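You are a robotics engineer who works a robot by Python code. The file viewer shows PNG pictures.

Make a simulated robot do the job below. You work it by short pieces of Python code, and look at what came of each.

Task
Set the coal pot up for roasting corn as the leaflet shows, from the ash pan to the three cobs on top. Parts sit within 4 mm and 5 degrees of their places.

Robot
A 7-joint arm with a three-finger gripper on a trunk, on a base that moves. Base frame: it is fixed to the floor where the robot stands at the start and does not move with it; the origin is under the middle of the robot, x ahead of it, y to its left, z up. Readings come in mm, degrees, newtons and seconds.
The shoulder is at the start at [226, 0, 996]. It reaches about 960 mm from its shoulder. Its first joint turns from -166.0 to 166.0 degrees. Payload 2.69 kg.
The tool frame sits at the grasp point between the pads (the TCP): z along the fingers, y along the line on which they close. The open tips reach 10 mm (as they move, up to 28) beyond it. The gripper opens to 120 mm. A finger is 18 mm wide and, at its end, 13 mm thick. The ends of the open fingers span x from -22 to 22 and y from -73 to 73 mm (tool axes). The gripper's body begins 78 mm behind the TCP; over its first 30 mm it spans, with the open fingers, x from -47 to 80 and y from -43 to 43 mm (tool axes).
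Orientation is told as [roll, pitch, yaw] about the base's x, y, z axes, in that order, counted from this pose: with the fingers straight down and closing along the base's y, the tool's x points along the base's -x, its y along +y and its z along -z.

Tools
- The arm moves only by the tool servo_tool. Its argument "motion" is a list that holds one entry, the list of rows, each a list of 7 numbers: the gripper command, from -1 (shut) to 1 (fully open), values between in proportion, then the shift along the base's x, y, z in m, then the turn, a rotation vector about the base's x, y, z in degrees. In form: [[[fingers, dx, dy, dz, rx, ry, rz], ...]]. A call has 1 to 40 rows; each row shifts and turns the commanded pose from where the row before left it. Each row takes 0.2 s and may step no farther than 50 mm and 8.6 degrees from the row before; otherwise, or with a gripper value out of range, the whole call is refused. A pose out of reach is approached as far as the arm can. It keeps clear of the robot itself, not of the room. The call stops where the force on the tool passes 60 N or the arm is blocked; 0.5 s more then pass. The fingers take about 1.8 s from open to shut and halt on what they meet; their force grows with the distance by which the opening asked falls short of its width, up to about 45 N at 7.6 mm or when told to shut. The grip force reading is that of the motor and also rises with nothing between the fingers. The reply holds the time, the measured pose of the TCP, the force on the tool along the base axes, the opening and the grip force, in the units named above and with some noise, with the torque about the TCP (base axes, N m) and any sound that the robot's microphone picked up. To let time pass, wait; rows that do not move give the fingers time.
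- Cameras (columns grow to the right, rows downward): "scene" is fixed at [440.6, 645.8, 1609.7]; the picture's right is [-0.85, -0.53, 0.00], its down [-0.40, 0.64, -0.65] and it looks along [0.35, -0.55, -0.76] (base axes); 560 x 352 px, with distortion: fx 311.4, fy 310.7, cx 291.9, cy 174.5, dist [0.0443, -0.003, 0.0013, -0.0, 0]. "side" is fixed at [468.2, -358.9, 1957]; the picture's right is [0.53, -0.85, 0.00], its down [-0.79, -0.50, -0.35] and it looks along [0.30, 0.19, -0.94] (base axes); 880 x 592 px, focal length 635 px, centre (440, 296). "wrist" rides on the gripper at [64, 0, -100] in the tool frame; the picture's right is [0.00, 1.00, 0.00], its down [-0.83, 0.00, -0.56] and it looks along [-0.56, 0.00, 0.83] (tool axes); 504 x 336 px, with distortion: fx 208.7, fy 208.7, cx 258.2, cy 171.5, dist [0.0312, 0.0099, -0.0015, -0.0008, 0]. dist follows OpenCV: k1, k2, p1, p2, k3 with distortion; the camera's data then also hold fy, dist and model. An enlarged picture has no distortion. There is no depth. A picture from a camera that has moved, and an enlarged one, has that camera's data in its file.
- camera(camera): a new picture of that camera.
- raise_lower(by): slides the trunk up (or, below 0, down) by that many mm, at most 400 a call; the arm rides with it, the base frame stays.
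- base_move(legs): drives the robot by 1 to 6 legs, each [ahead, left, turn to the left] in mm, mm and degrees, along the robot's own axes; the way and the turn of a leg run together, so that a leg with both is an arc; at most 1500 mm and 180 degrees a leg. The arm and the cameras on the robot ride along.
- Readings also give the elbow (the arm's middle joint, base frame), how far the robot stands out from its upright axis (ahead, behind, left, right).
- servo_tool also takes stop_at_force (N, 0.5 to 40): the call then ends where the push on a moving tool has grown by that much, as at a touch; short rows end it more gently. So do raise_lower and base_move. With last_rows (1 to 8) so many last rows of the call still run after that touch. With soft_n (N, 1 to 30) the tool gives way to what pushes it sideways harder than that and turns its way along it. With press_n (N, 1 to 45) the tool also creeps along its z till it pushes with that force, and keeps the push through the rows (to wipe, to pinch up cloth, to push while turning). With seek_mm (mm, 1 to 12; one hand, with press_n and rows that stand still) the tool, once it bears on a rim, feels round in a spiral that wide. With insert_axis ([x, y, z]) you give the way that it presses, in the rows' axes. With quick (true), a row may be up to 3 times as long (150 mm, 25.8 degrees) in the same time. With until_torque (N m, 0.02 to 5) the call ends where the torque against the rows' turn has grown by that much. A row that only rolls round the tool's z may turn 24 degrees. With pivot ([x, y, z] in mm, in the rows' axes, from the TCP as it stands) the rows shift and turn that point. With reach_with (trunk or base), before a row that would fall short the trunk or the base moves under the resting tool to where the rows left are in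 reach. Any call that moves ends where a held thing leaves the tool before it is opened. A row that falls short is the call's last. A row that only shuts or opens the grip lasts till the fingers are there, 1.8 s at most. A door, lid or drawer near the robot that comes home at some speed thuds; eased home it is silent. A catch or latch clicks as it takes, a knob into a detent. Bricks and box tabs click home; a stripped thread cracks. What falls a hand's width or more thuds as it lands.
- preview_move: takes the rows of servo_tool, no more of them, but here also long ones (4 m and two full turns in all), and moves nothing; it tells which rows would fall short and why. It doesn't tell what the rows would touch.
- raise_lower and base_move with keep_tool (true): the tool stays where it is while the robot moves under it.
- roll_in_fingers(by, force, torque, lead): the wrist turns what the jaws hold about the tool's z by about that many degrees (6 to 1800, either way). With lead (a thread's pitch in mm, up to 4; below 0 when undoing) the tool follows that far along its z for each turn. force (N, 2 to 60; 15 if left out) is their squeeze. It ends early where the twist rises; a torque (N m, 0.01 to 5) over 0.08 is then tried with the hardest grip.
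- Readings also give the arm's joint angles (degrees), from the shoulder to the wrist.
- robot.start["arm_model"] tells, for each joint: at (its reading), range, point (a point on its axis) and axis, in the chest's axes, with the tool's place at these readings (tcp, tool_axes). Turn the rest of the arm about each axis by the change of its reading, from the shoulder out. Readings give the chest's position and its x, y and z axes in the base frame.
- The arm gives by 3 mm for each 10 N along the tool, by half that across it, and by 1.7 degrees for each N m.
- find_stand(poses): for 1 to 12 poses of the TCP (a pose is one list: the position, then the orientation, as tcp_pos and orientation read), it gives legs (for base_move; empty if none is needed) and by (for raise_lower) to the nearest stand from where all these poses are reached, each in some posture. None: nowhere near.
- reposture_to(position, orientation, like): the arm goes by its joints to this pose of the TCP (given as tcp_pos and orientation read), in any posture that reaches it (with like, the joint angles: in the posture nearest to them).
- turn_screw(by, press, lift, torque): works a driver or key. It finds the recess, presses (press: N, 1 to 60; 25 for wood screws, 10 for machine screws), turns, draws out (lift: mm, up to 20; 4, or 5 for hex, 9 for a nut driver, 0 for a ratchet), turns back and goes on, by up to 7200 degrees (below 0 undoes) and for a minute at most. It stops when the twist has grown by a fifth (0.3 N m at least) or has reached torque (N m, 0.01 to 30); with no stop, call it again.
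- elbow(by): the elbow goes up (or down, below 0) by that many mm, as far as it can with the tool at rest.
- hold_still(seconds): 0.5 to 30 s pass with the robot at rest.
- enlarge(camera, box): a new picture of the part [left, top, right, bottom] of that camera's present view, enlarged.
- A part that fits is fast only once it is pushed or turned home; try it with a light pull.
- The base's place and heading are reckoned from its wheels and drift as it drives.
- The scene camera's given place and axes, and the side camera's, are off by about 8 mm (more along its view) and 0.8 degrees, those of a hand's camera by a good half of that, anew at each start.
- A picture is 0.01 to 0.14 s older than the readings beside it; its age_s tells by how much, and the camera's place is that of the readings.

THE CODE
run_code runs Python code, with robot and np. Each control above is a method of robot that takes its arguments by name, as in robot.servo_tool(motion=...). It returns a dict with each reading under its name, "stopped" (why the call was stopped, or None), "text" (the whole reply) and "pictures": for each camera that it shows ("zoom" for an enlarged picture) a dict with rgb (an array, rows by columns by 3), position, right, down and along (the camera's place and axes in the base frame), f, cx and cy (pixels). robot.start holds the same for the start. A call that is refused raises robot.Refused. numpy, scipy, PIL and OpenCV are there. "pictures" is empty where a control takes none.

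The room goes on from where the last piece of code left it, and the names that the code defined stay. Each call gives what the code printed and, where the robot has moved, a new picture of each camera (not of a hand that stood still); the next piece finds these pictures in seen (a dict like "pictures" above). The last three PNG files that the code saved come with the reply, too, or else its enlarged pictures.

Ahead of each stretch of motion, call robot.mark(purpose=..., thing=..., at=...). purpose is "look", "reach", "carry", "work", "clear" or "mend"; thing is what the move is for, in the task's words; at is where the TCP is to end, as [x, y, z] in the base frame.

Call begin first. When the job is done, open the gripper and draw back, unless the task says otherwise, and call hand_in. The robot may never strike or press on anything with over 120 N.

Request:
begin()

```text
The code runs in /workdir/runs/start0.
time_s: 0.0
tcp_pos: [400.7, 263.9, 998.0]
orientation: [0.0, 0.0, 0.0]
wrist_force: [0.2, 0.5, 0.4]
moment: [0.0, -0.03, -0.01]
finger_gap: 120.0
finger_force: 0.0
joint angles: [12.3, 108.3, -57.2, 125.0, -55.3, 103.9, -57.5]
elbow: [561.3, -40.4, 1126.1]
trunk travel left (down, up): [-573.0, 40.0]
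robot x, y, heading: [-1.7, 1.3, 0.1]
stands out: [637.0, 306.0, 345.0, 306.0]
chest position: [126.0, 0.5, 996.8]
chest axes: [[1.0, 0.0, 0.0], [0.0, 1.0, 0.0], [0.0, 0.0, 1.0]]
at 0 s; pictures: scene, wrist, side
```

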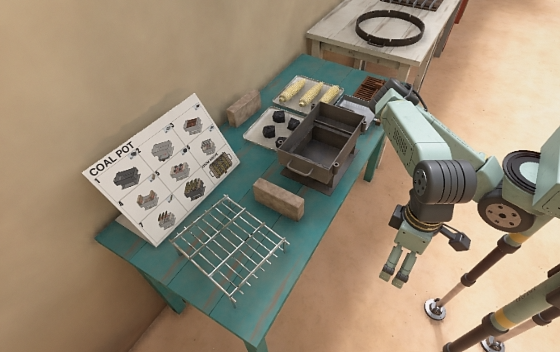

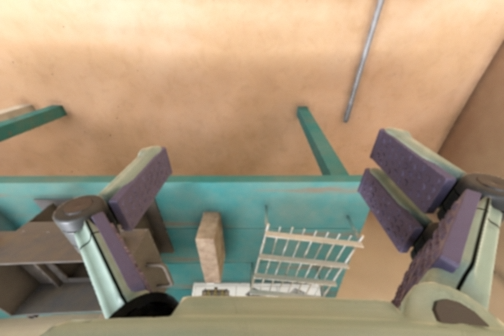

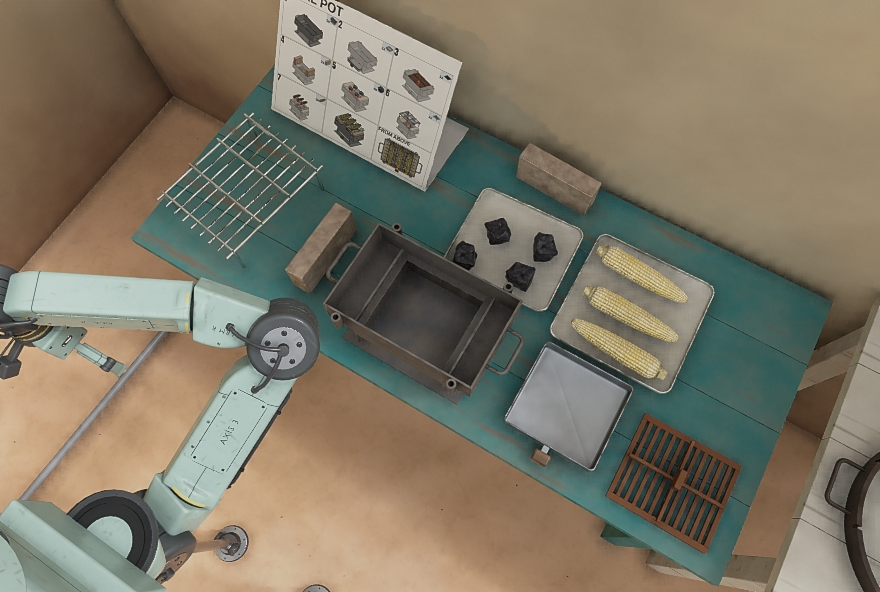

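```python
from PIL import Image
import cv2
def sv(p,name):
    Image.fromarray(p['rgb'] if isinstance(p,dict) else p).save(name)
def zoom(cam,box,name=None):
    r=robot.enlarge(camera=cam,box=box); p=r['pictures']['zoom']
    if name: sv(p,name)
    return p
print(robot.start.keys())
for k,p in robot.start['pictures'].items():
    print(k,{a:(b if a!='rgb' else b.shape) for a,b in p.items()})
print(robot.start['arm_model'])
z=zoom('scene',[75,85,245,255],'a.png'); print({a:(b if a!='rgb' else b.shape) for a,b in z.items()})
z=zoom('side',[265,0,475,200],'b.png');print({a:(b if a!='rgb' else b.shape) for a,b in z.items()})
```

```text
dict_keys(['stopped', 'text', 'time_s', 'tcp_pos', 'orientation', 'wrist_force', 'moment', 'finger_gap', 'finger_force', 'joint angles', 'elbow', 'trunk travel left (down, up)', 'robot x, y, heading', 'stands out', 'chest position', 'chest axes', 'pictures', 'arm_model'])
scene {'position': array([ 440.6,  645.8, 1609.7]), 'right': array([-0.8485, -0.5292,  0.    ]), 'down': array([-0.4004,  0.6419, -0.654 ]), 'along': array([ 0.3461, -0.5549, -0.7565]), 'f': 311.4, 'cx': 291.9, 'cy': 174.5, 'fy': 310.7, 'dist': array([ 0.0443, -0.003 ,  0.0013, -0.    ,  0.    ]), 'model': 'radial', 'age_s': 0.031, 'rgb': (352, 560, 3)}
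wrist {'position': array([ 333.9,  264. , 1097. ]), 'right': array([-4.6e-03,  1.0e+00,  2.0e-04]), 'down': array([0.8314, 0.0037, 0.5557]), 'along': array([ 0.5557,  0.0027, -0.8314]), 'f': 208.7, 'cx': 258.2, 'cy': 171.5, 'fy': 208.7, 'dist': array([ 0.0312,  0.0099, -0.0015, -0.0008,  0.    ]), 'model': 'radial', 'age_s': 0.044, 'rgb': (336, 504, 3)}
side {'position': array([ 468.2, -358.9, 1957. ]), 'right': array([ 0.5316, -0.847 ,  0.    ]), 'down': array([-0.7931, -0.4977, -0.3512]), 'along': array([ 0.2975,  0.1867, -0.9363]), 'f': 635.1, 'cx': 440.0, 'cy': 296.0, 'age_s': 0.026, 'rgb': (592, 880, 3)}
{'at': [12.29, 108.33, -57.22, 124.98, -55.32, 103.92, -57.5], 'range': [[-164.0, 164.0], [-66.0, 124.0], [-147.0, 147.0], [2.0, 147.0], [-164.0, 164.0], [-115.0, 115.0], [-172.0, 172.0]], 'point': [[100.0, 0.0, 100.0], [100.0, 0.0, 0.0], [200.2, -21.8, 34.0], [434.3, -42.5, 131.4], [401.3, 63.3, 178.6], [273.7, 263.7, 237.5], [273.7, 263.7, 167.5]], 'axis': [[0.0, 0.0, -1.0], [-0.2129, -0.9771, 0.0], [0.9275, -0.2021, 0.3145], [-0.3736, -0.4726, 0.7981], [-0.5214, 0.8186, 0.2407], [-0.8434, -0.5372, 0.0], [-0.0001, 0.0001, -1.0]], 'slides': [False, False, False, False, False, False, False], 'tcp': [273.7, 263.7, 2.1], 'tool_axes': [[-1.0, 0.0001, 0.0001], [0.0001, 1.0, 0.0001], [-0.0001, 0.0001, -1.0]]}
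{'position': array([ 440.6,  645.8, 1609.7]), 'right': array([-0.8485, -0.5292,  0.    ]), 'down': array([-0.4004,  0.6419, -0.654 ]), 'along': array([ 0.3461, -0.5549, -0.7565]), 'f': 642.2, 'cx': 547.3, 'cy': 184.3, 'age_s': 0.031, 'rgb': (350, 560, 3)}
{'position': array([ 468.2, -358.9, 1957. ]), 'right': array([ 0.5316, -0.847 ,  0.    ]), 'down': array([-0.7931, -0.4977, -0.3512]), 'along': array([ 0.2975,  0.1867, -0.9363]), 'f': 1880.0, 'cx': 647.2, 'cy': 876.2, 'age_s': 0.026, 'rgb': (592, 880, 3)}
at 0 s; pictures: a.png, b.png
```

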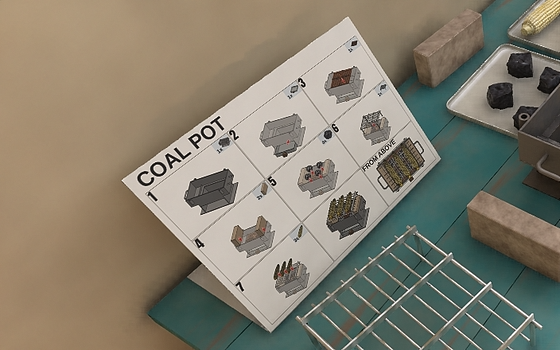

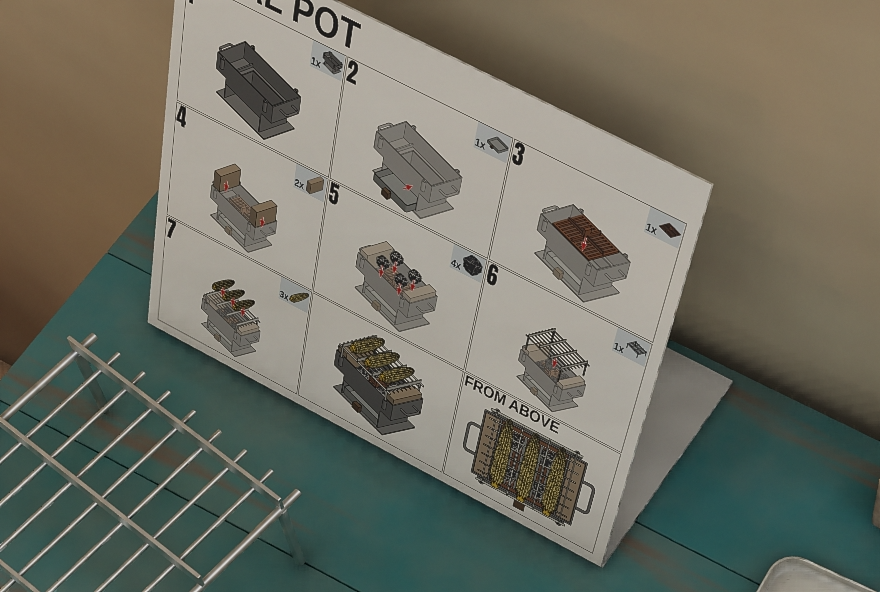

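```python
z=zoom('side',[325,20,445,110],'a.png')
z=zoom('side',[275,40,395,125],'b.png')
z=zoom('side',[325,100,445,185],'c.png')
```

```text
at 0 s; pictures: a.png, b.png, c.png
```

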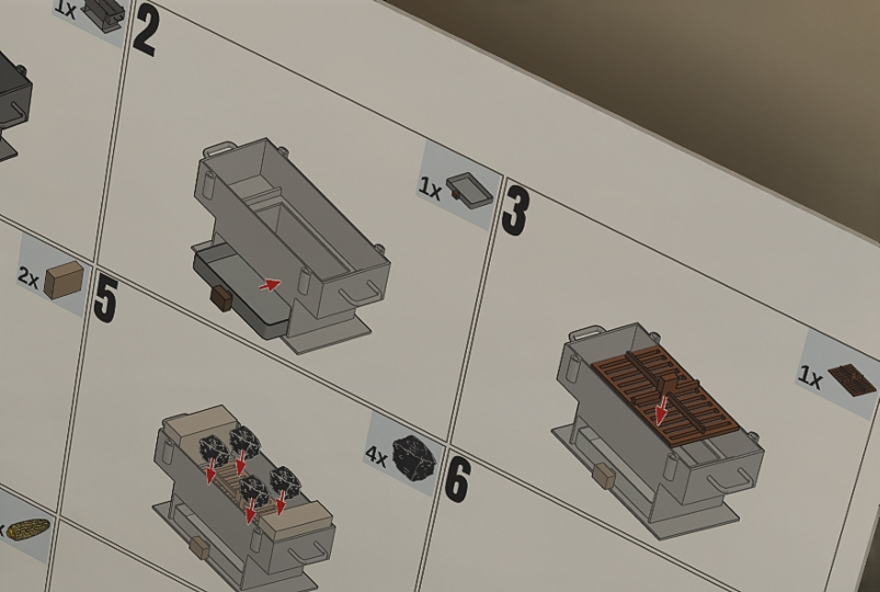

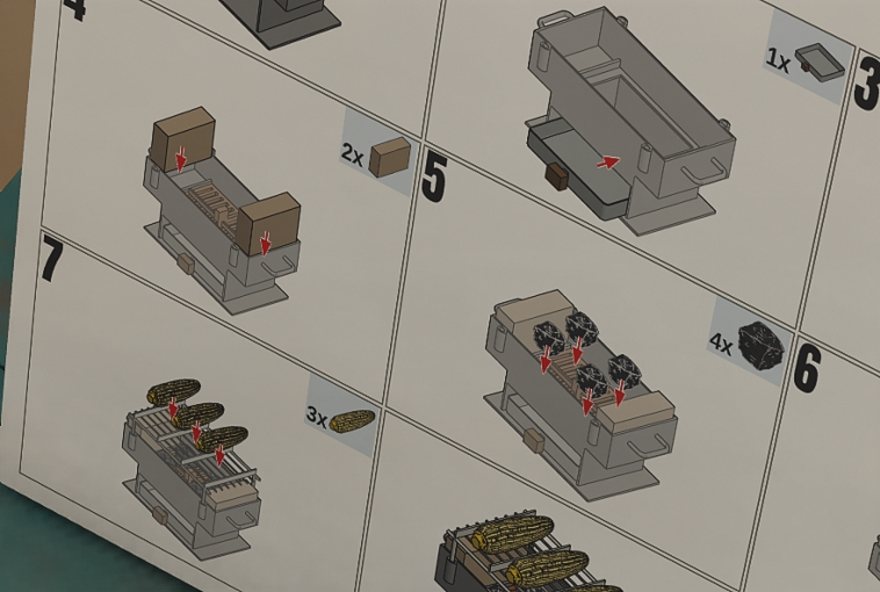

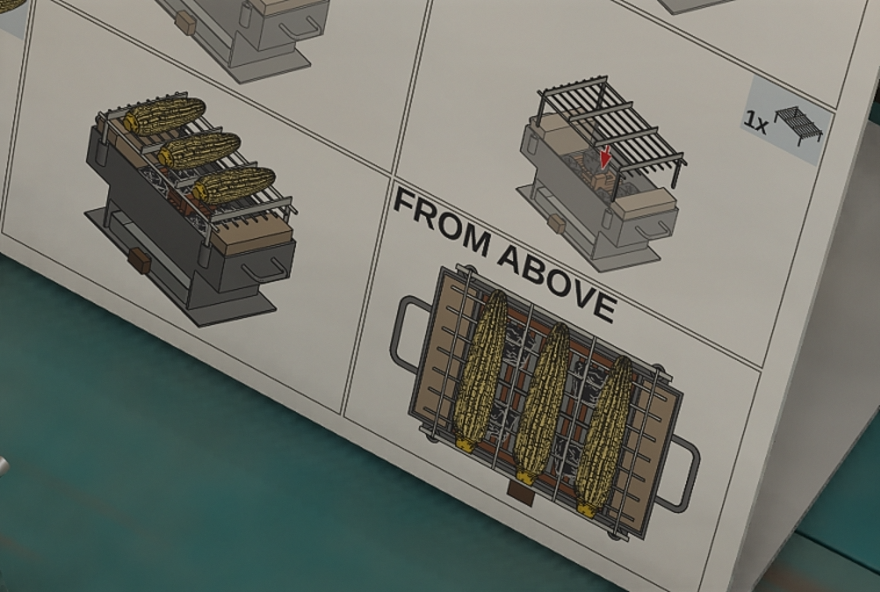

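```python
Z={}
Z['pot']=zoom('side',[310,210,540,410],'a.png')
Z['pan']=zoom('side',[490,330,760,560],'b.png')
Z['rack']=zoom('side',[150,100,370,300],'c.png')
```

```text
at 0 s; pictures: a.png, b.png, c.png
```

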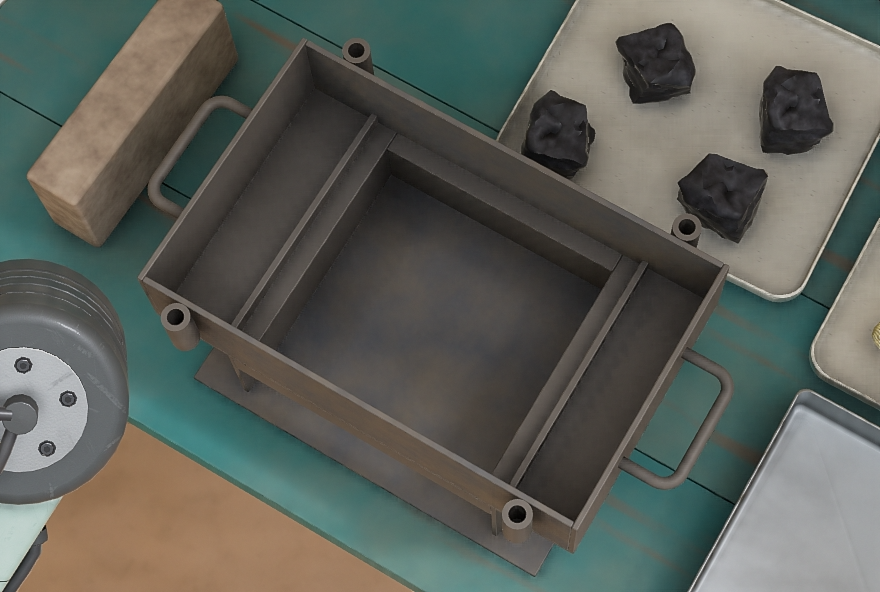

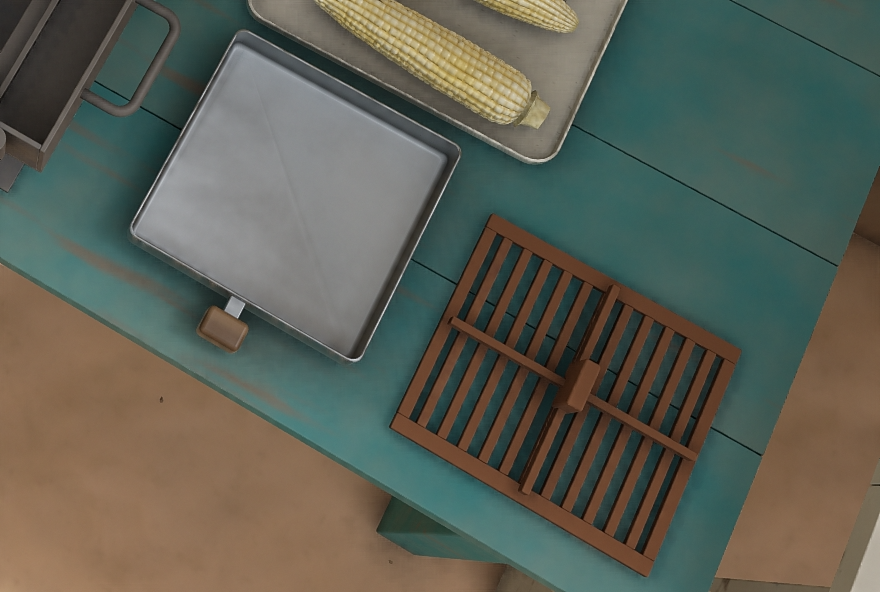

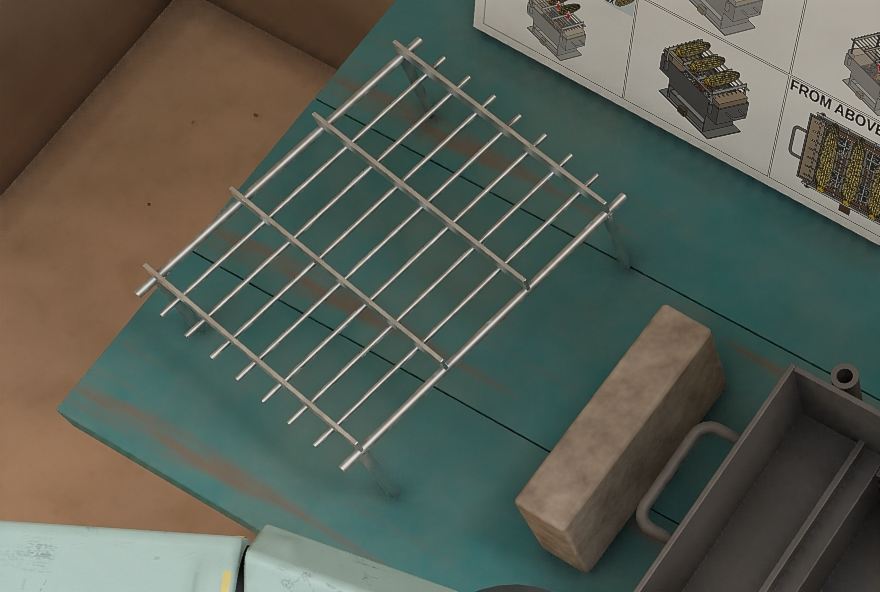

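```python
Z['tray']=zoom('side',[440,135,730,400],'a.png')
Z['spot']=zoom('scene',[260,90,380,205],'b.png')
Z['srack']=zoom('scene',[160,170,320,310],'c.png')
```

```text
at 0 s; pictures: a.png, b.png, c.png
```

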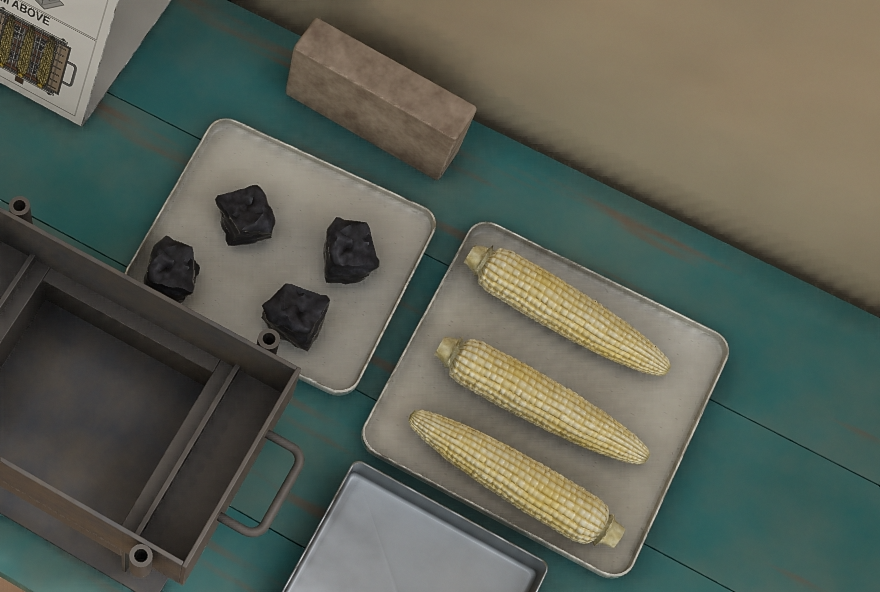

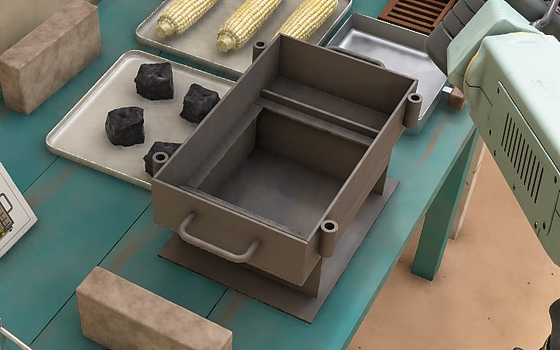

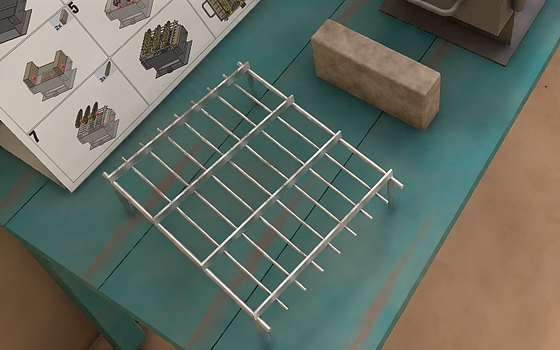

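```python
from scipy.spatial.transform import Rotation as Rot
from scipy.optimize import least_squares
np.set_printoptions(precision=1,suppress=True,linewidth=150)
def Rc(p):
    M=np.array([p['right'],p['down'],p['along']],float).T
    U,S,Vt=np.linalg.svd(M); return U@Vt
def norm_xy(p,uv):
    K=np.array([[p['f'],0,p['cx']],[0,p.get('fy',p['f']),p['cy']],[0,0,1]],float)
    if 'dist' in p and p['dist'] is not None:
        return cv2.undistortPoints(np.array([[uv]],float),K,np.array(p['dist'],float))[0,0]
    return np.array([(uv[0]-p['cx'])/p['f'],(uv[1]-p['cy'])/p.get('fy',p['f'])])
def ray(p,uv):
    x=norm_xy(p,uv); d=Rc(p)@np.array([x[0],x[1],1.]); return np.array(p['position'],float),d/np.linalg.norm(d)
def onz(p,uv,z):
    o,d=ray(p,uv); return o+d*(z-o[2])/d[2]
def tri(*obs):
    A=np.zeros((3,3));b=np.zeros(3);rs=[ray(p,uv) for p,uv in obs]
    for o,d in rs:
        M=np.eye(3)-np.outer(d,d);A+=M;b+=M@o
    X=np.linalg.solve(A,b)
    return X,[round(float(np.linalg.norm(np.cross(X-o,d))),1) for o,d in rs]
def proj(p,X):
    X=np.atleast_2d(np.array(X,float)); c=(X-p['position'])@Rc(p)
    K=np.array([[p['f'],0,p['cx']],[0,p.get('fy',p['f']),p['cy']],[0,0,1]],float)
    d=np.array(p['dist'],float) if 'dist' in p else np.zeros(5)
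    return cv2.projectPoints(c,np.zeros(3),np.zeros(3),K,d)[0][:,0,:]
for n,a,b in [('sock far +y',(356,49),(160,158)),('sock near +y',(176,316),(329,226)),('sock near -y',(517,514),(414,97)),('sock far -y',(686,227),(259,45)),
  ('c far+y',(305,39),(152,181)),('c near+y',(139,279),(306,244)),('c near-y',(575,529),(418,80)),('c far-y',(728,266),(279,33)),('base near +y',(194,378),(310,323)),('base near -y',(535,575),(399,182))]:
    print(n,*tri((Z['pot'],a),(Z['spot'],b)))
for n,a,b in [('brick',(666,304),(311,38)),('brick',(516,503),(427,96)),('rack',(622,197),(240,65)),('rack',(343,467),(402,186)),('rack',(139,293),(268,331)),('rack',(420,41),(104,175))]:
    print(n,*tri((Z['rack'],a),(Z['srack'],b)))
sv(zoom('wrist',[0,160,260,336]),'a.png')
sv(zoom('scene',[350,200,480,300]),'b.png')
sv(zoom('side',[0,290,150,400]),'c.png')
```

```text
sock far +y [888.2   1.8 874.1] [0.4, 0.4]
sock near +y [679.3  -5.4 874.3] [0.5, 0.5]
sock near -y [ 686.  -245.4  876.7] [1.3, 1.3]
sock far -y [ 895.  -238.7  874.5] [1.1, 1.1]
c far+y [877.6  34.6 871. ] [0.1, 0.1]
c near+y [688.   28.5 872.3] [1.3, 1.3]
c near-y [ 695.7 -278.7  876.1] [0.6, 0.6]
c far-y [ 885.6 -273.6  875.3] [0.7, 0.7]
base near +y [679.    8.4 720.1] [0.2, 0.2]
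base near -y [ 686.7 -260.9  722. ] [0.4, 0.4]
brick [896.  161.2 801.2] [0.3, 0.3]
brick [719.2 158.9 800.5] [1.0, 1.0]
rack [952.4 241.5 793.2] [0.2, 0.2]
rack [680.5 277.4 793.1] [0.2, 0.2]
rack [710.5 486.9 787.6] [0.0, 0.0]
rack [983.4 448.8 791. ] [0.7, 0.7]
at 0 s; pictures: a.png, b.png, c.png
```

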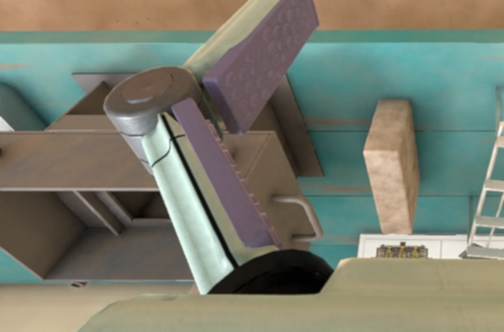

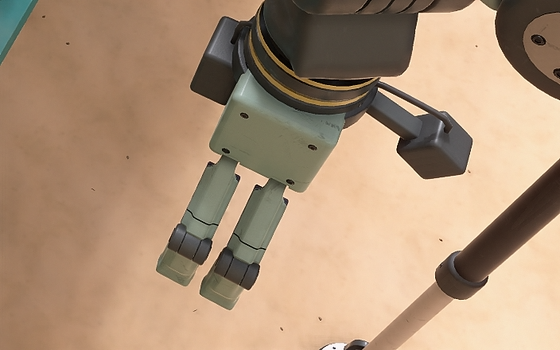

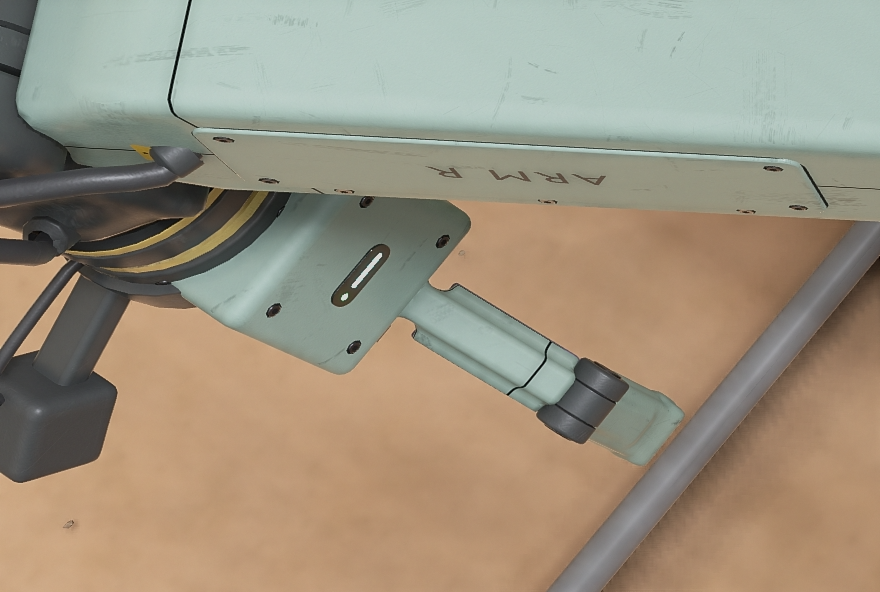

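```python
S=robot.start['pictures']
zt=719
print('pan',[onz(Z['pan'],u,zt+22) for u in [(241,28),(464,148),(355,365),(127,234)]],'knob',onz(Z['pan'],(224,327),zt+30))
print('grate',[onz(Z['pan'],u,zt+8) for u in [(492,213),(742,350),(648,576),(390,425)]],'lug',onz(Z['pan'],(580,386),zt+40))
print('coal',[onz(Z['tray'],u,zt+25) for u in [(172,268),(246,214),(351,250),(296,315)]])
print('cobs',[(onz(Z['tray'],a,zt+22),onz(Z['tray'],b,zt+22)) for a,b in [((468,255),(668,368)),((438,347),(648,457)),((622,537),(411,416))]])
print('brick2',[onz(Z['tray'],u,801) for u in [(317,17),(477,108),(455,143),(294,51)]])
print('table',[onz(S['side'],u,zt) for u in [(133,238),(718,583),(832,301),(275,68)]])
print('rod',tri((S['side'],(165,333)),(S['wrist'],(347,120))), onz(S['wrist'],(347,120),0),onz(S['wrist'],(380,0),0),onz(S['side'],(165,333),0),onz(S['side'],(20,500),0))
print('feet',onz(S['side'],(231,543),0),onz(S['side'],(316,595),0),onz(S['scene'],(436,309),0))
print('leaflet',tri((S['side'],(462,62)),(S['scene'],(195,93))),onz(S['side'],(425,191),zt),onz(S['side'],(272,109),zt))
sv(zoom('scene',[300,120,560,352]),'a.png')
sv(zoom('scene',[220,40,420,170]),'b.png')
sv(zoom('side',[0,350,400,592]),'c.png')
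```

```text
pan [array([ 887.7, -348.9,  741. ]), array([ 894.4, -536.5,  741. ]), array([ 709.6, -539.8,  741. ]), array([ 703.5, -353.7,  741. ])] knob [ 681.5 -446.4  749. ]
grate [array([ 865.7, -578.2,  727. ]), array([ 872.1, -776.4,  727. ]), array([ 694. , -780.5,  727. ]), array([ 688.5, -582.4,  727. ])] lug [ 777.7 -678.3  759. ]
coal [array([ 959. , -112.6,  744. ]), array([1044.3, -143. ,  744. ]), array([1064.3, -245.6,  744. ]), array([ 979.3, -234.4,  744. ])]
cobs [(array([1119.8, -341.1,  741. ]), array([1115.6, -547.7,  741. ])), (array([1022.2, -360.2,  741. ]), array([1028.3, -567.8,  741. ])), (array([ 949.4, -579.1,  741. ]), array([ 950. , -370.5,  741. ]))]
brick2 [array([1234.3, -105.1,  801. ]), array([1226.6, -280.1,  801. ]), array([1182.7, -279.8,  801. ]), array([1189.7, -105.1,  801. ])]
table [array([622.8, 519.5, 719. ]), array([ 662.4, -821.3,  719. ]), array([1284.7, -807.2,  719. ]), array([1146.8,  535.6,  719. ])]
rod (array([511.2, 456.4, 555.6]), [43.0, 43.0]) [731.5 745.    0. ] [244.9 749.5   0. ] [511.4 713.9   0. ] [-107.8  736.     0. ]
feet [129.1 137.    0. ] [ 149.  -149.7    0. ] [ 114.2 -167.9    0. ]
leaflet (array([1199.7,   51. ,  986. ]), [0.2, 0.2]) [1054.7   48.5  719. ] [1048.4  469.5  719. ]
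at 0 s; pictures: a.png, b.png, c.png
```

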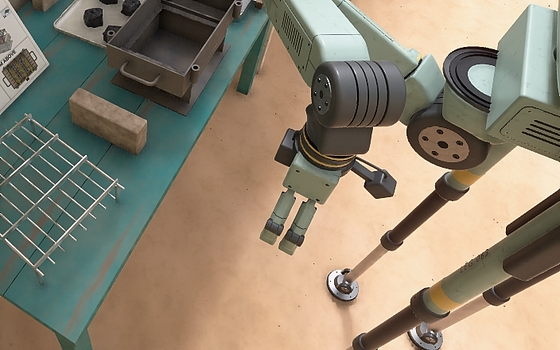

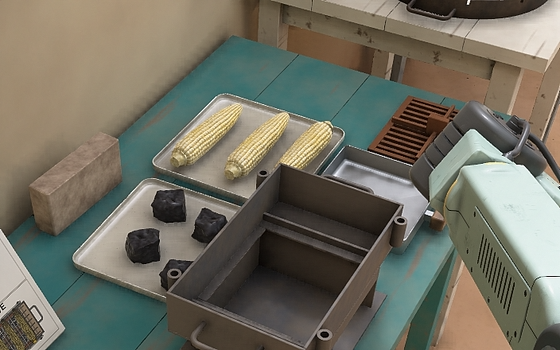

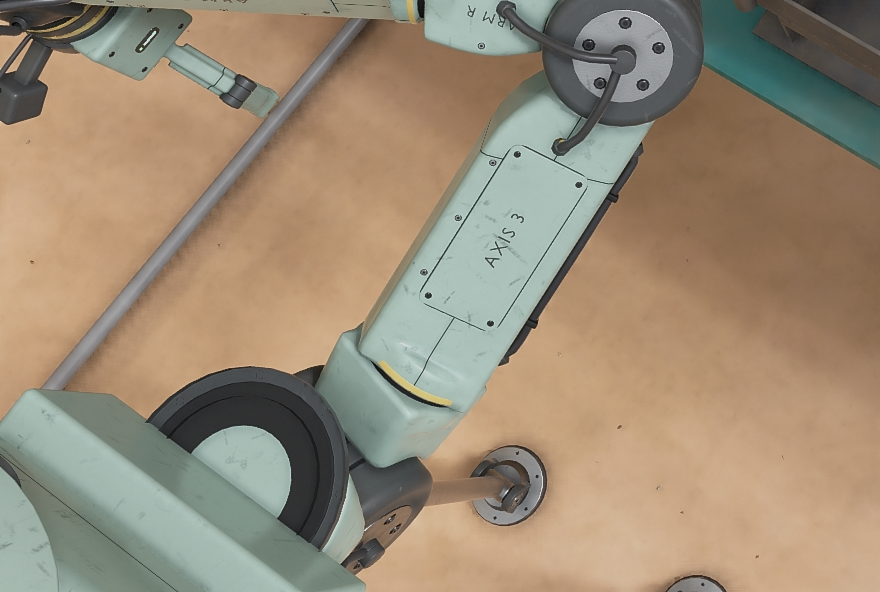

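```python
def zat(cam,X,k=6,name=None):
    p=S[cam] if cam!='wrist' else seen['wrist']
    u=proj(p,X)[0]; h,w=p['rgb'].shape[:2]; a,b=w/k/2,h/k/2
    u[0]=np.clip(u[0],a,w-a);u[1]=np.clip(u[1],b,h-b)
    return zoom(cam,[int(round(u[0]-a)),int(round(u[1]-b)),int(round(u[0]+a)),int(round(u[1]+b))],name)
Z['knob']=zat('side',[700,-446,740],8,'a.png')
Z['lug']=zat('side',[778,-678,740],8,'b.png')
Z['sgrate']=zat('scene',[778,-560,740],6,'c.png')
```

```text
at 0 s; pictures: a.png, b.png, c.png
```

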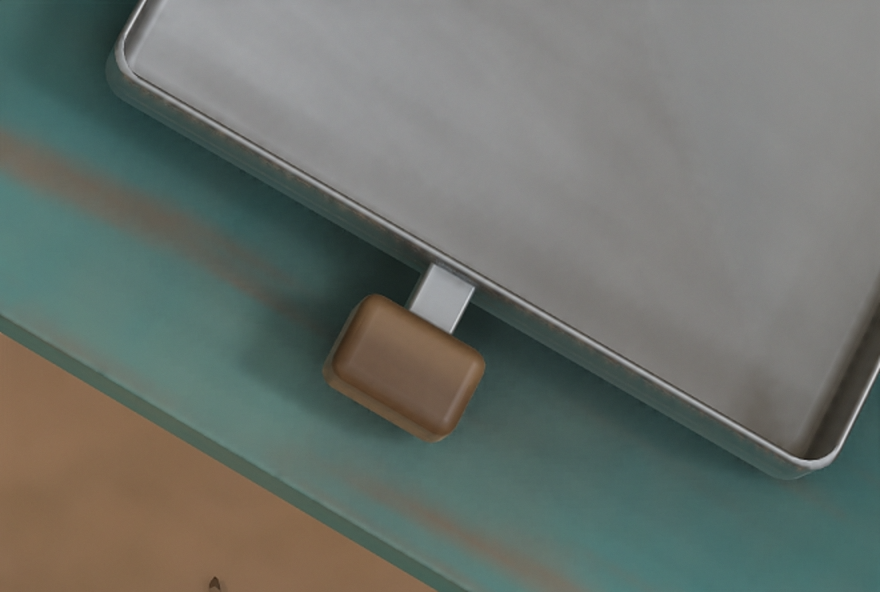

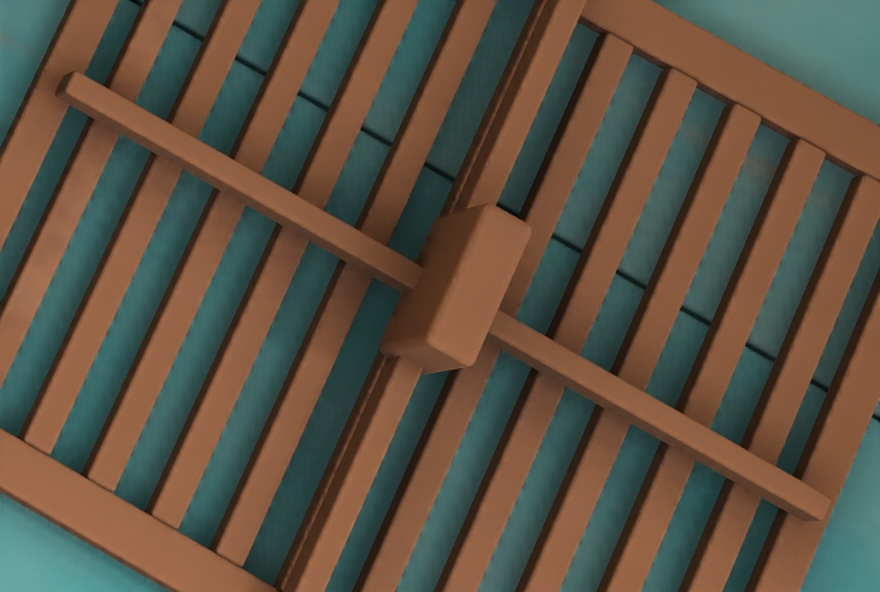

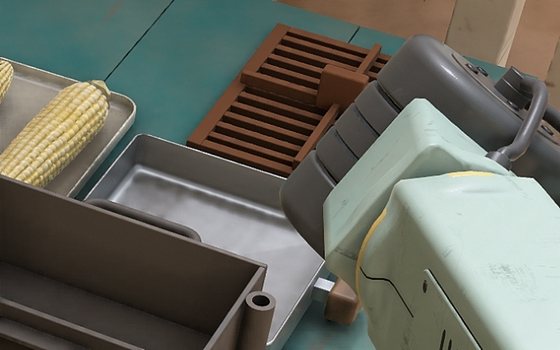

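```python
Z['L9']=zoom('side',[368,133,432,181],'a.png')
Z['L8']=zoom('side',[320,108,380,150],'b.png')
Z['L5']=zoom('side',[327,76,385,115],'c.png')
```

```text
at 0 s; pictures: a.png, b.png, c.png
```

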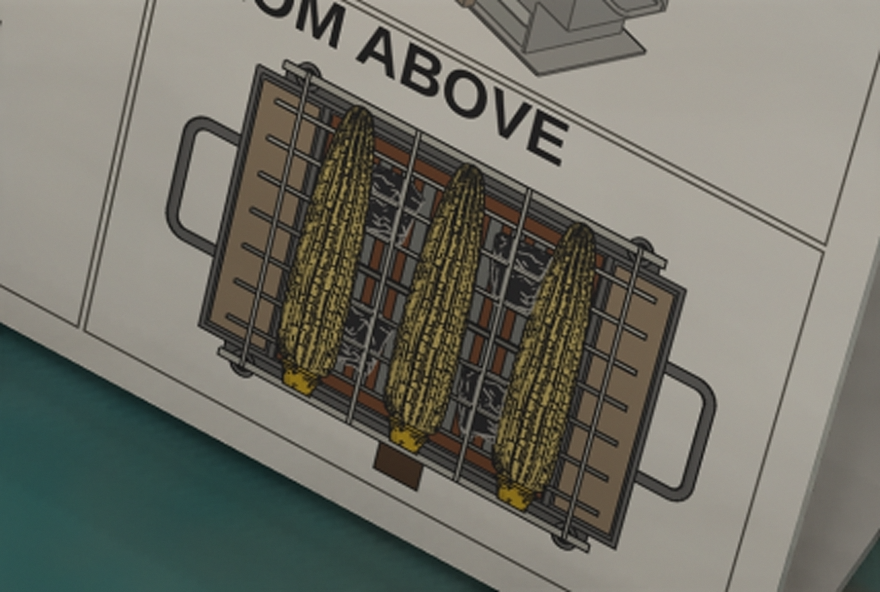

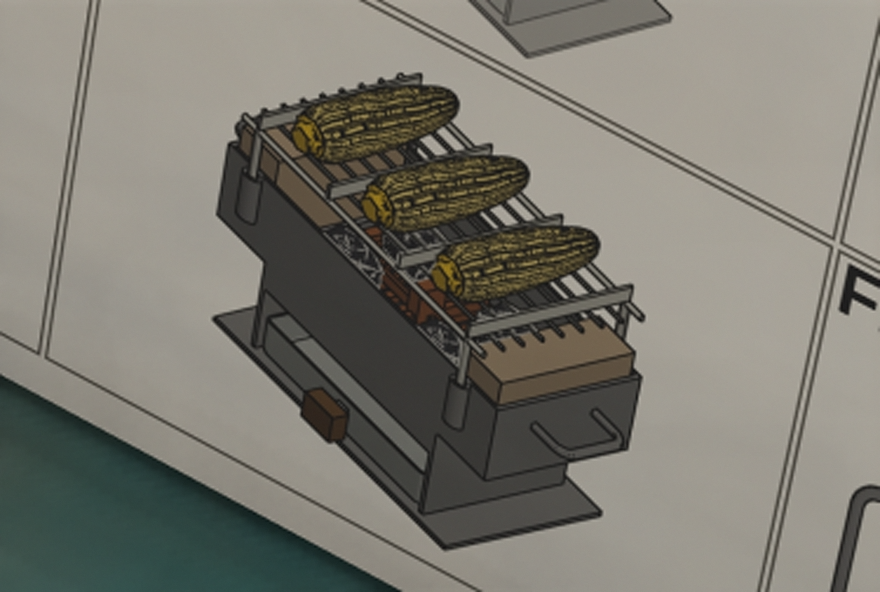

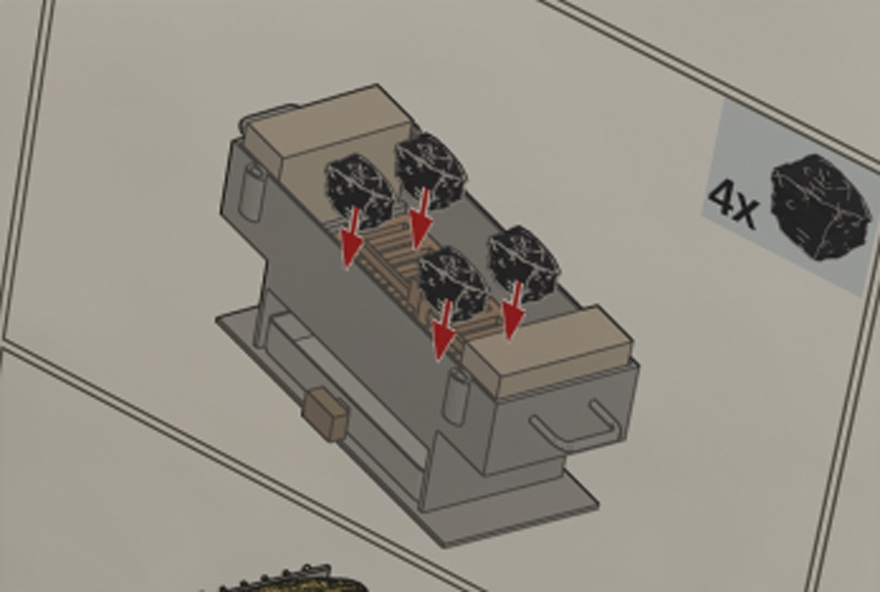

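```python
src=np.float32([(258,64),(686,289),(615,549),(199,325)])
k=2.5
dst=np.float32([(-153.5,-95),(153.5,-95),(153.5,95),(-153.5,95)])*k+np.float32([500,350])
H=cv2.getPerspectiveTransform(src,dst)
im=cv2.warpPerspective(Z['L9']['rgb'],H,(1000,700),flags=cv2.INTER_CUBIC)
im=np.clip(im*1.5,0,255).astype(np.uint8)
for v in range(-160,161,40):
    cv2.line(im,(int(500+v*k),0),(int(500+v*k),700),(0,255,255),1)
for v in range(-120,121,40):
    cv2.line(im,(0,int(350+v*k)),(1000,int(350+v*k)),(0,255,255),1)
sv(im,'a.png')
R0=np.diag([-1.,1,-1])
def RR(o): return Rot.from_euler('xyz',o,degrees=True).as_matrix()@R0
def EU(R): return Rot.from_matrix(R@R0.T).as_euler('xyz',degrees=True)
a=zoom('scene',[350,200,480,300]);b=zoom('side',[0,290,150,400])
print('box on stalk',tri((a,(436,147)),(b,(45,420))))
print('knob tab',tri((Z['knob'],(432,264)),(Z['sgrate'],(314,286))),tri((Z['knob'],(407,307)),(Z['sgrate'],(330,291))))
print('pan far corner',tri((Z['pan'],(459,148)),(Z['sgrate'],(139,135))))
print('grate corner',tri((Z['pan'],(492,213)),(Z['sgrate'],(187,141))),tri((Z['pan'],(742,350)),(Z['sgrate'],(279,23))))
print('lug',tri((Z['lug'],(495,204)),(Z['sgrate'],(322,70))))
sv(zoom('wrist',[0,180,180,320]),'b.png')
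```

```text
box on stalk (array([ 334.1,  255.1, 1108.1]), [0.4, 0.4])
knob tab (array([ 703.9, -440.7,  745.3]), [0.3, 0.3]) (array([ 691.9, -440.5,  746.1]), [0.5, 0.5])
pan far corner (array([ 888. , -531.7,  752.5]), [0.4, 0.4])
grate corner (array([ 864.7, -578. ,  728.2]), [0.5, 0.5]) (array([ 870.3, -775.7,  728.9]), [1.1, 1.1])
lug (array([ 796.6, -674.9,  763. ]), [0.2, 0.2])
at 0 s; pictures: a.png, b.png
```

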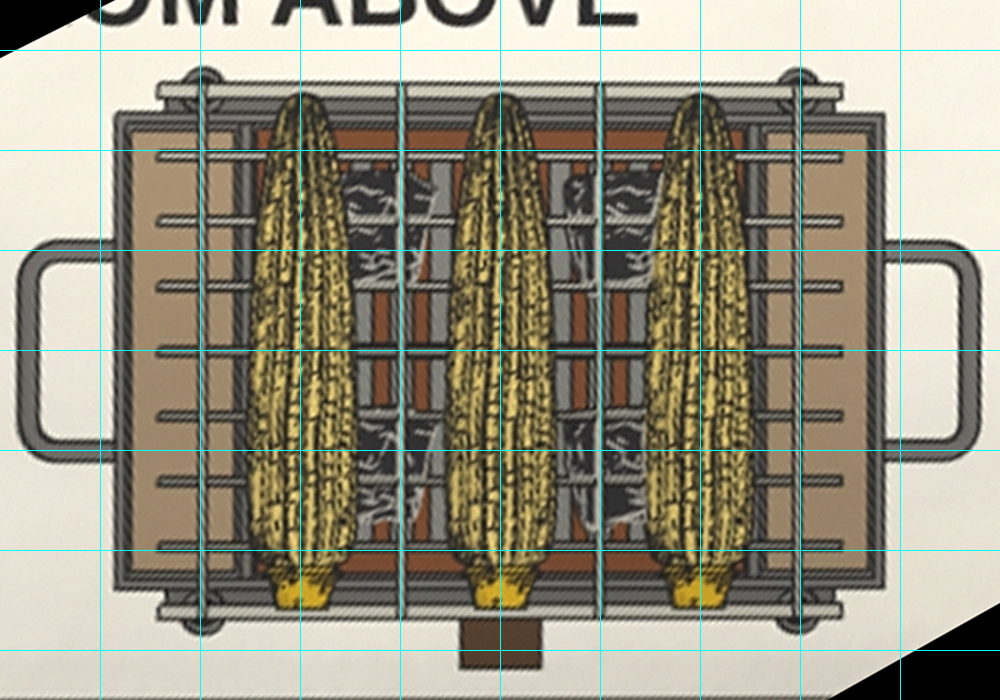

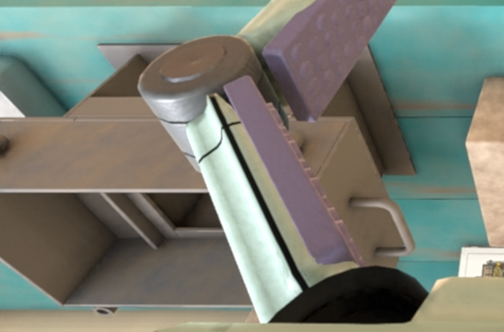

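```python
from scipy.spatial.transform import Slerp
last=robot.start
def G(mm): return float(np.clip(mm/60.-1,-1,1))
def cur(r=None):
    r=r or last; return np.array(r['tcp_pos'],float),RR(r['orientation'])
def plan(wps,g,g0=None,start=None,v=42,w=7.5,blend=40,ease=True):
    """wps: list of (pos,euler or None); rounded corners, eased ends. Returns rows and poses"""
    p0,Rs=start or CMD
    P=[np.array(p0,float)];Q=[Rs]
    for p,o in wps:
        P.append(np.array(p,float));Q.append(Q[-1] if o is None else (RR(o) if np.ndim(o)==1 else o))
    T=[0]
    for i in range(1,len(P)):
        a=np.degrees(Rot.from_matrix(Q[i]@Q[i-1].T).magnitude())
        T.append(T[-1]+max(np.linalg.norm(P[i]-P[i-1])/v,a/w,1e-3))
    T=np.array(T);P=np.array(P);sl=Slerp(T,Rot.from_matrix(np.array(Q)))
    lin=lambda t:np.array([np.interp(t,T,P[:,k]) for k in range(3)])
    def pos(t):
        for i in range(1,len(P)-1):
            b=min(blend/v,(T[i]-T[i-1])/2,(T[i+1]-T[i])/2)
            if b>0 and abs(t-T[i])<b:
                s=(t-T[i]+b)/(2*b); return (1-s)**2*lin(T[i]-b)+2*s*(1-s)*P[i]+s*s*lin(T[i]+b)
        return lin(t)
    n=1
    while True:
        wt=np.array([min(1,(i+1)*.4,(n-i)*.33) if ease else 1 for i in range(n)])
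        if wt.sum()>=T[-1]: break
        n+=1
    ts=np.minimum(np.cumsum(wt)/wt.sum()*T[-1],T[-1])
    rows=[];pp,Rp=P[0],Rs;poses=[]
    for i,t in enumerate(ts):
        p=pos(t);R=sl(t).as_matrix()
        rows.append([G(g),*map(float,(p-pp)/1000),*map(float,Rot.from_matrix(R@Rp.T).as_rotvec(degrees=True))]);pp,Rp=p,R;poses.append((p,R))
    return rows,poses
CMD=cur()
def show(r):
    print({k:r[k] for k in ['stopped','time_s','tcp_pos','orientation','wrist_force','moment','finger_gap','finger_force','joint angles','elbow','chest position'] if k in r})
    for l in r['text'].split('\n'):
        if l.split(':')[0] not in r: print('  >',l)
def go(wps,g,tail=0,kw={},**k):
    global last,CMD
    rows,poses=plan(wps,g,**k); rows+= [[G(g),0,0,0,0,0,0]]*tail
    for i in range(0,len(rows),40):
        last=robot.servo_tool(motion=[rows[i:i+40]],**kw)
        if last['stopped']: break
    CMD=cur() if last['stopped'] else poses[-1]
    print(len(rows),'rows; cmd',CMD[0],EU(CMD[1]));show(last);return last
def prev(wps,g=60,**k):
    rows,poses=plan(wps,g,**k); r=robot.preview_move(motion=[rows]); print(len(rows),r['text']); return r
for sh in [(0,0),(0,-300),(0,-400)]:
    d=np.array([*sh,0]);o=[0,-30,1.8]
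    print(sh)
    r=prev([(np.array(p)-d,o) for p in [(560,-300,830),(672,-440,757),(672,-440,785),(465,-400,785),(465,-128,765),(660,-122,765)]],v=70,w=15)
print(r.keys())
```

```text
(0, 0)
24 would fall short: row 4, 5, 6, 7, 8, 9, 10, 11, 12, 13, 14, 15, 16, 17, 18, 19, 20, 21, 22 (row 4: joint 4 at its end (1 is at the shoulder); short by 23.0 mm and 1.0 degrees; another posture of the arm reaches the last pose; with reach_with the robot looks for a place from which the rows are in reach)
(0, -300)
20 would fall short: row 4, 5, 6, 7, 8, 9, 10, 11, 12, 13, 14, 15, 16, 17, 18 (row 4: joint 4 at its end (1 is at the shoulder); short by 43.0 mm and 4.0 degrees; another posture of the arm reaches the last pose; with reach_with the robot looks for a place from which the rows are in reach)
(0, -400)
19 would fall short: row 4, 5, 6, 7, 9, 10, 11, 12, 13, 14, 15, 16, 17 (row 4: joint 4 at its end (1 is at the shoulder); short by 28.0 mm and 3.0 degrees; another posture of the arm reaches the last pose; with reach_with the robot looks for a place from which the rows are in reach)
dict_keys(['stopped', 'text', 'would fall short', 'pictures'])
at 0 s; pictures: scene, wrist, side
```

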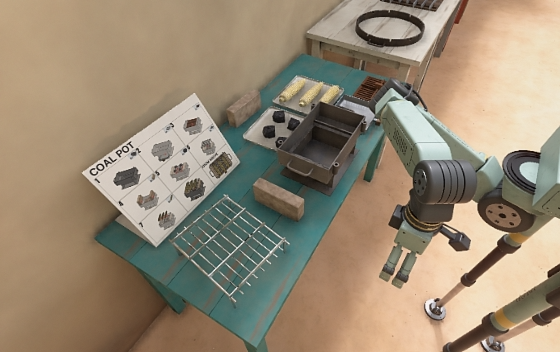

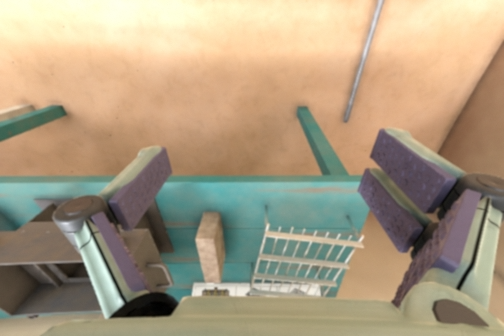

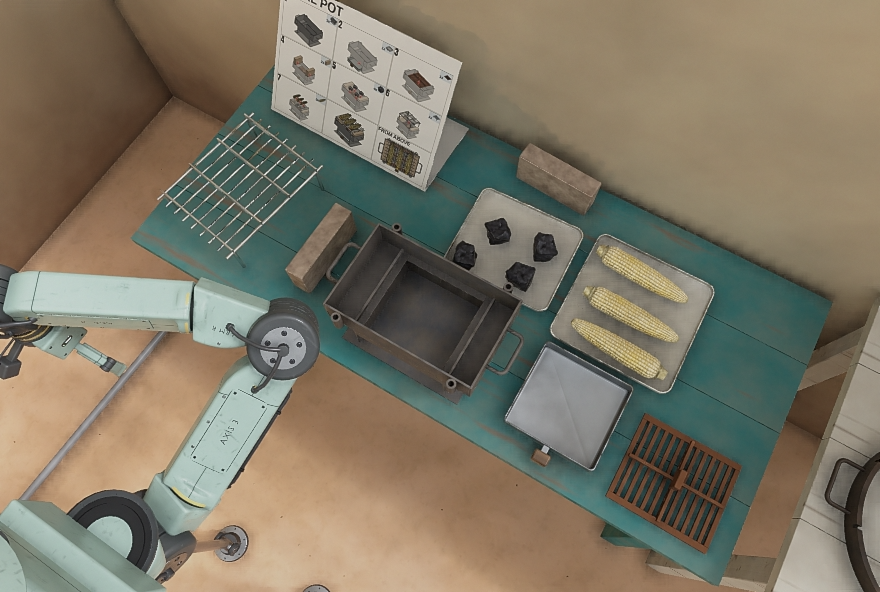

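```python
AM=robot.start['arm_model'];q0=np.array(AM['at']);PT=np.array(AM['point']);AX=np.array(AM['axis']);AX/=np.linalg.norm(AX,axis=1)[:,None];RG=np.array(AM['range'])
TA=np.array(AM['tool_axes']).T
def fk(q):
    R=np.eye(3);t=np.zeros(3);pts=[]
    for i in range(7):
        pts.append(R@PT[i]+t)
        Ri=cv2.Rodrigues(AX[i]*np.radians(q[i]-q0[i]))[0]
        t=t+R@(PT[i]-Ri@PT[i]);R=R@Ri
    return R@np.array(AM['tcp'])+t,R@TA,np.array(pts)
for j4 in [2,15,30,60,125,140,147]:
    q=q0.copy();q[3]=j4;p=fk(q)[2];print(j4,np.linalg.norm(p[5]-p[1]))
def ik(p,R,qs,chest,hd=0,mid=0.0):
    Rz=Rot.from_euler('z',hd,degrees=True).as_matrix()
    pl=Rz.T@(np.array(p)-chest);Rl=Rz.T@R
    def f(q):
        a,b,_=fk(q)
        m=np.maximum(0,12-np.minimum(q-RG[:,0],RG[:,1]-q))
        return np.r_[a-pl,5*np.degrees(cv2.Rodrigues(b@Rl.T)[0][:,0]),0.01*(q-qs),0.03*m]
    s=least_squares(f,np.clip(qs,RG[:,0]+.01,RG[:,1]-.01),bounds=(RG[:,0],RG[:,1]))
    return s.x,np.linalg.norm(s.fun[:6]),Rz@fk(s.x)[2][3]+chest
def sim(wps,chest,q,hd=0):
    chest=np.array(chest,float);Rz=Rot.from_euler('z',hd,degrees=True).as_matrix()
    a,b,_=fk(q);st=(Rz@a+chest,Rz@b)
    for w in wps:
        _,poses=plan([w],60,start=st,v=70,w=15,ease=False);em=0;ez=1e9
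        for p,R in poses:
            q,e,el=ik(p,R,q,chest,hd);em=max(em,e);ez=min(ez,el[2])
        st=poses[-1];print(w,'err %.1f'%em,q,'elb',el,'minz %.0f'%ez)
    return q
o=[0,-30,1.8]
for sh in [(0,-400),(-150,0),(-100,-330)]:
    print(sh)
    sim([(p,o) for p in [(540,-130,850),(630,-430,820),(672,-440,757),(672,-440,785),(465,-350,785),(465,-128,765),(660,-122,765)]],[126+sh[0],sh[1],997],q0)
```

```text
2 721.049023933065
15 722.9775734780629
30 713.6574914190911
60 658.7530954952804
125 395.0089431593183
140 312.530139328014
147 272.120424591215
(0, -400)
((540, -130, 850), [0, -30, 1.8]) err 0.0 [  16.2  108.3  -86.7  135.9 -101.3   93.5  -61.3] elb [ 563.4 -461.6 1112. ] minz 1112
((630, -430, 820), [0, -30, 1.8]) err 3.6 [  79.5  105.6  -89.4  144.  -109.2   65.5 -108.9] elb [ 324.  -734.4 1094.1] minz 1094
((672, -440, 757), [0, -30, 1.8]) err 0.0 [  74.4   98.  -100.   136.3 -120.4   64.1 -110.7] elb [ 355.4 -734.9 1040.9] minz 1041
((672, -440, 785), [0, -30, 1.8]) err 0.0 [  75.2  101.   -96.   136.7 -115.    64.3 -111.8] elb [ 350.5 -733.3 1062.1] minz 1062
((465, -350, 785), [0, -30, 1.8]) err 112.7 [ 50.3 124.  -96.7 147.  -93.6  65.  -81.1] elb [ 445.1 -608.9 1195. ] minz 1065
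((465, -128, 765), [0, -30, 1.8]) err 89.5 [   1.6  112.9 -104.5  142.9 -107.2   86.1  -38.6] elb [ 561.9 -374.9 1128.9] minz 1129
((660, -122, 765), [0, -30, 1.8]) err 0.0 [  15.   111.1 -107.7  120.3 -110.7   72.   -70.4] elb [ 562.9 -455.2 1116.6] minz 1117
(-150, 0)
((540, -130, 850), [0, -30, 1.8]) err 0.0 [  82.3   77.9  -74.   128.6 -109.7   87.2 -140.2] elb [ 156.8 -346.3  931. ] minz 931
((630, -430, 820), [0, -30, 1.8]) err 47.5 [  84.7   97.3  -95.    86.   -90.    54.5 -172. ] elb [ 144.1 -352.6 1040.1] minz 935
((672, -440, 757), [0, -30, 1.8]) err 54.0 [  77.2   96.  -104.4   77.7  -90.    45.6 -172. ] elb [ 188.5 -342.5 1026.3] minz 1026
((672, -440, 785), [0, -30, 1.8]) err 55.2 [  78.    96.7 -100.8   78.3  -90.    49.  -172. ] elb [ 184.6 -343.2 1032.4] minz 1032
((465, -350, 785), [0, -30, 1.8]) err 38.9 [ 109.2   98.8  -96.9  116.6  -90.    50.3 -172. ] elb [  -8.3 -348.  1047.9] minz 1036
((465, -128, 765), [0, -30, 1.8]) err 0.0 [  95.3  100.1  -99.3  141.7 -115.6   56.3 -125.9] elb [  77.8 -357.1 1054.6] minz 1048
((660, -122, 765), [0, -30, 1.8]) err 0.0 [  67.7   97.4  -99.7  107.2 -106.9   55.6 -134.8] elb [ 243.8 -317.9 1037.6] minz 1030
(-100, -330)
((540, -130, 850), [0, -30, 1.8]) err 0.0 [  33.6  104.3  -86.4  131.5 -106.7   87.   -81.6] elb [ 435.4 -493.5 1088.4] minz 1088
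((630, -430, 820), [0, -30, 1.8]) err 0.0 [  76.7  107.8  -95.3  123.9 -102.2   55.6 -126.7] elb [ 239.  -656.5 1104.1] minz 1085
((672, -440, 757), [0, -30, 1.8]) err 0.0 [  71.5   96.8  -99.9  115.3 -111.2   57.  -129.6] elb [ 272.7 -658.6 1033.4] minz 1033
((672, -440, 785), [0, -30, 1.8]) err 0.0 [  72.    99.3  -97.2  115.6 -107.3   58.1 -130.8] elb [ 269.4 -657.7 1050.7] minz 1051
((465, -350, 785), [0, -30, 1.8]) err 40.0 [  78.3  113.6  -97.2  147.  -109.1   57.  -103.6] elb [ 227.4 -647.7 1137.1] minz 1059
((465, -128, 765), [0, -30, 1.8]) err 39.2 [  25.3  112.1 -104.2  142.4 -115.3   77.8  -58.7] elb [ 445.  -443.3 1124.3] minz 1124
((660, -122, 765), [0, -30, 1.8]) err 0.0 [  25.8  108.3 -107.7  111.3 -111.    64.9  -88.1] elb [ 451.2 -450.2 1100. ] minz 1100
at 0 s; pictures: none, as the robot has not moved
```

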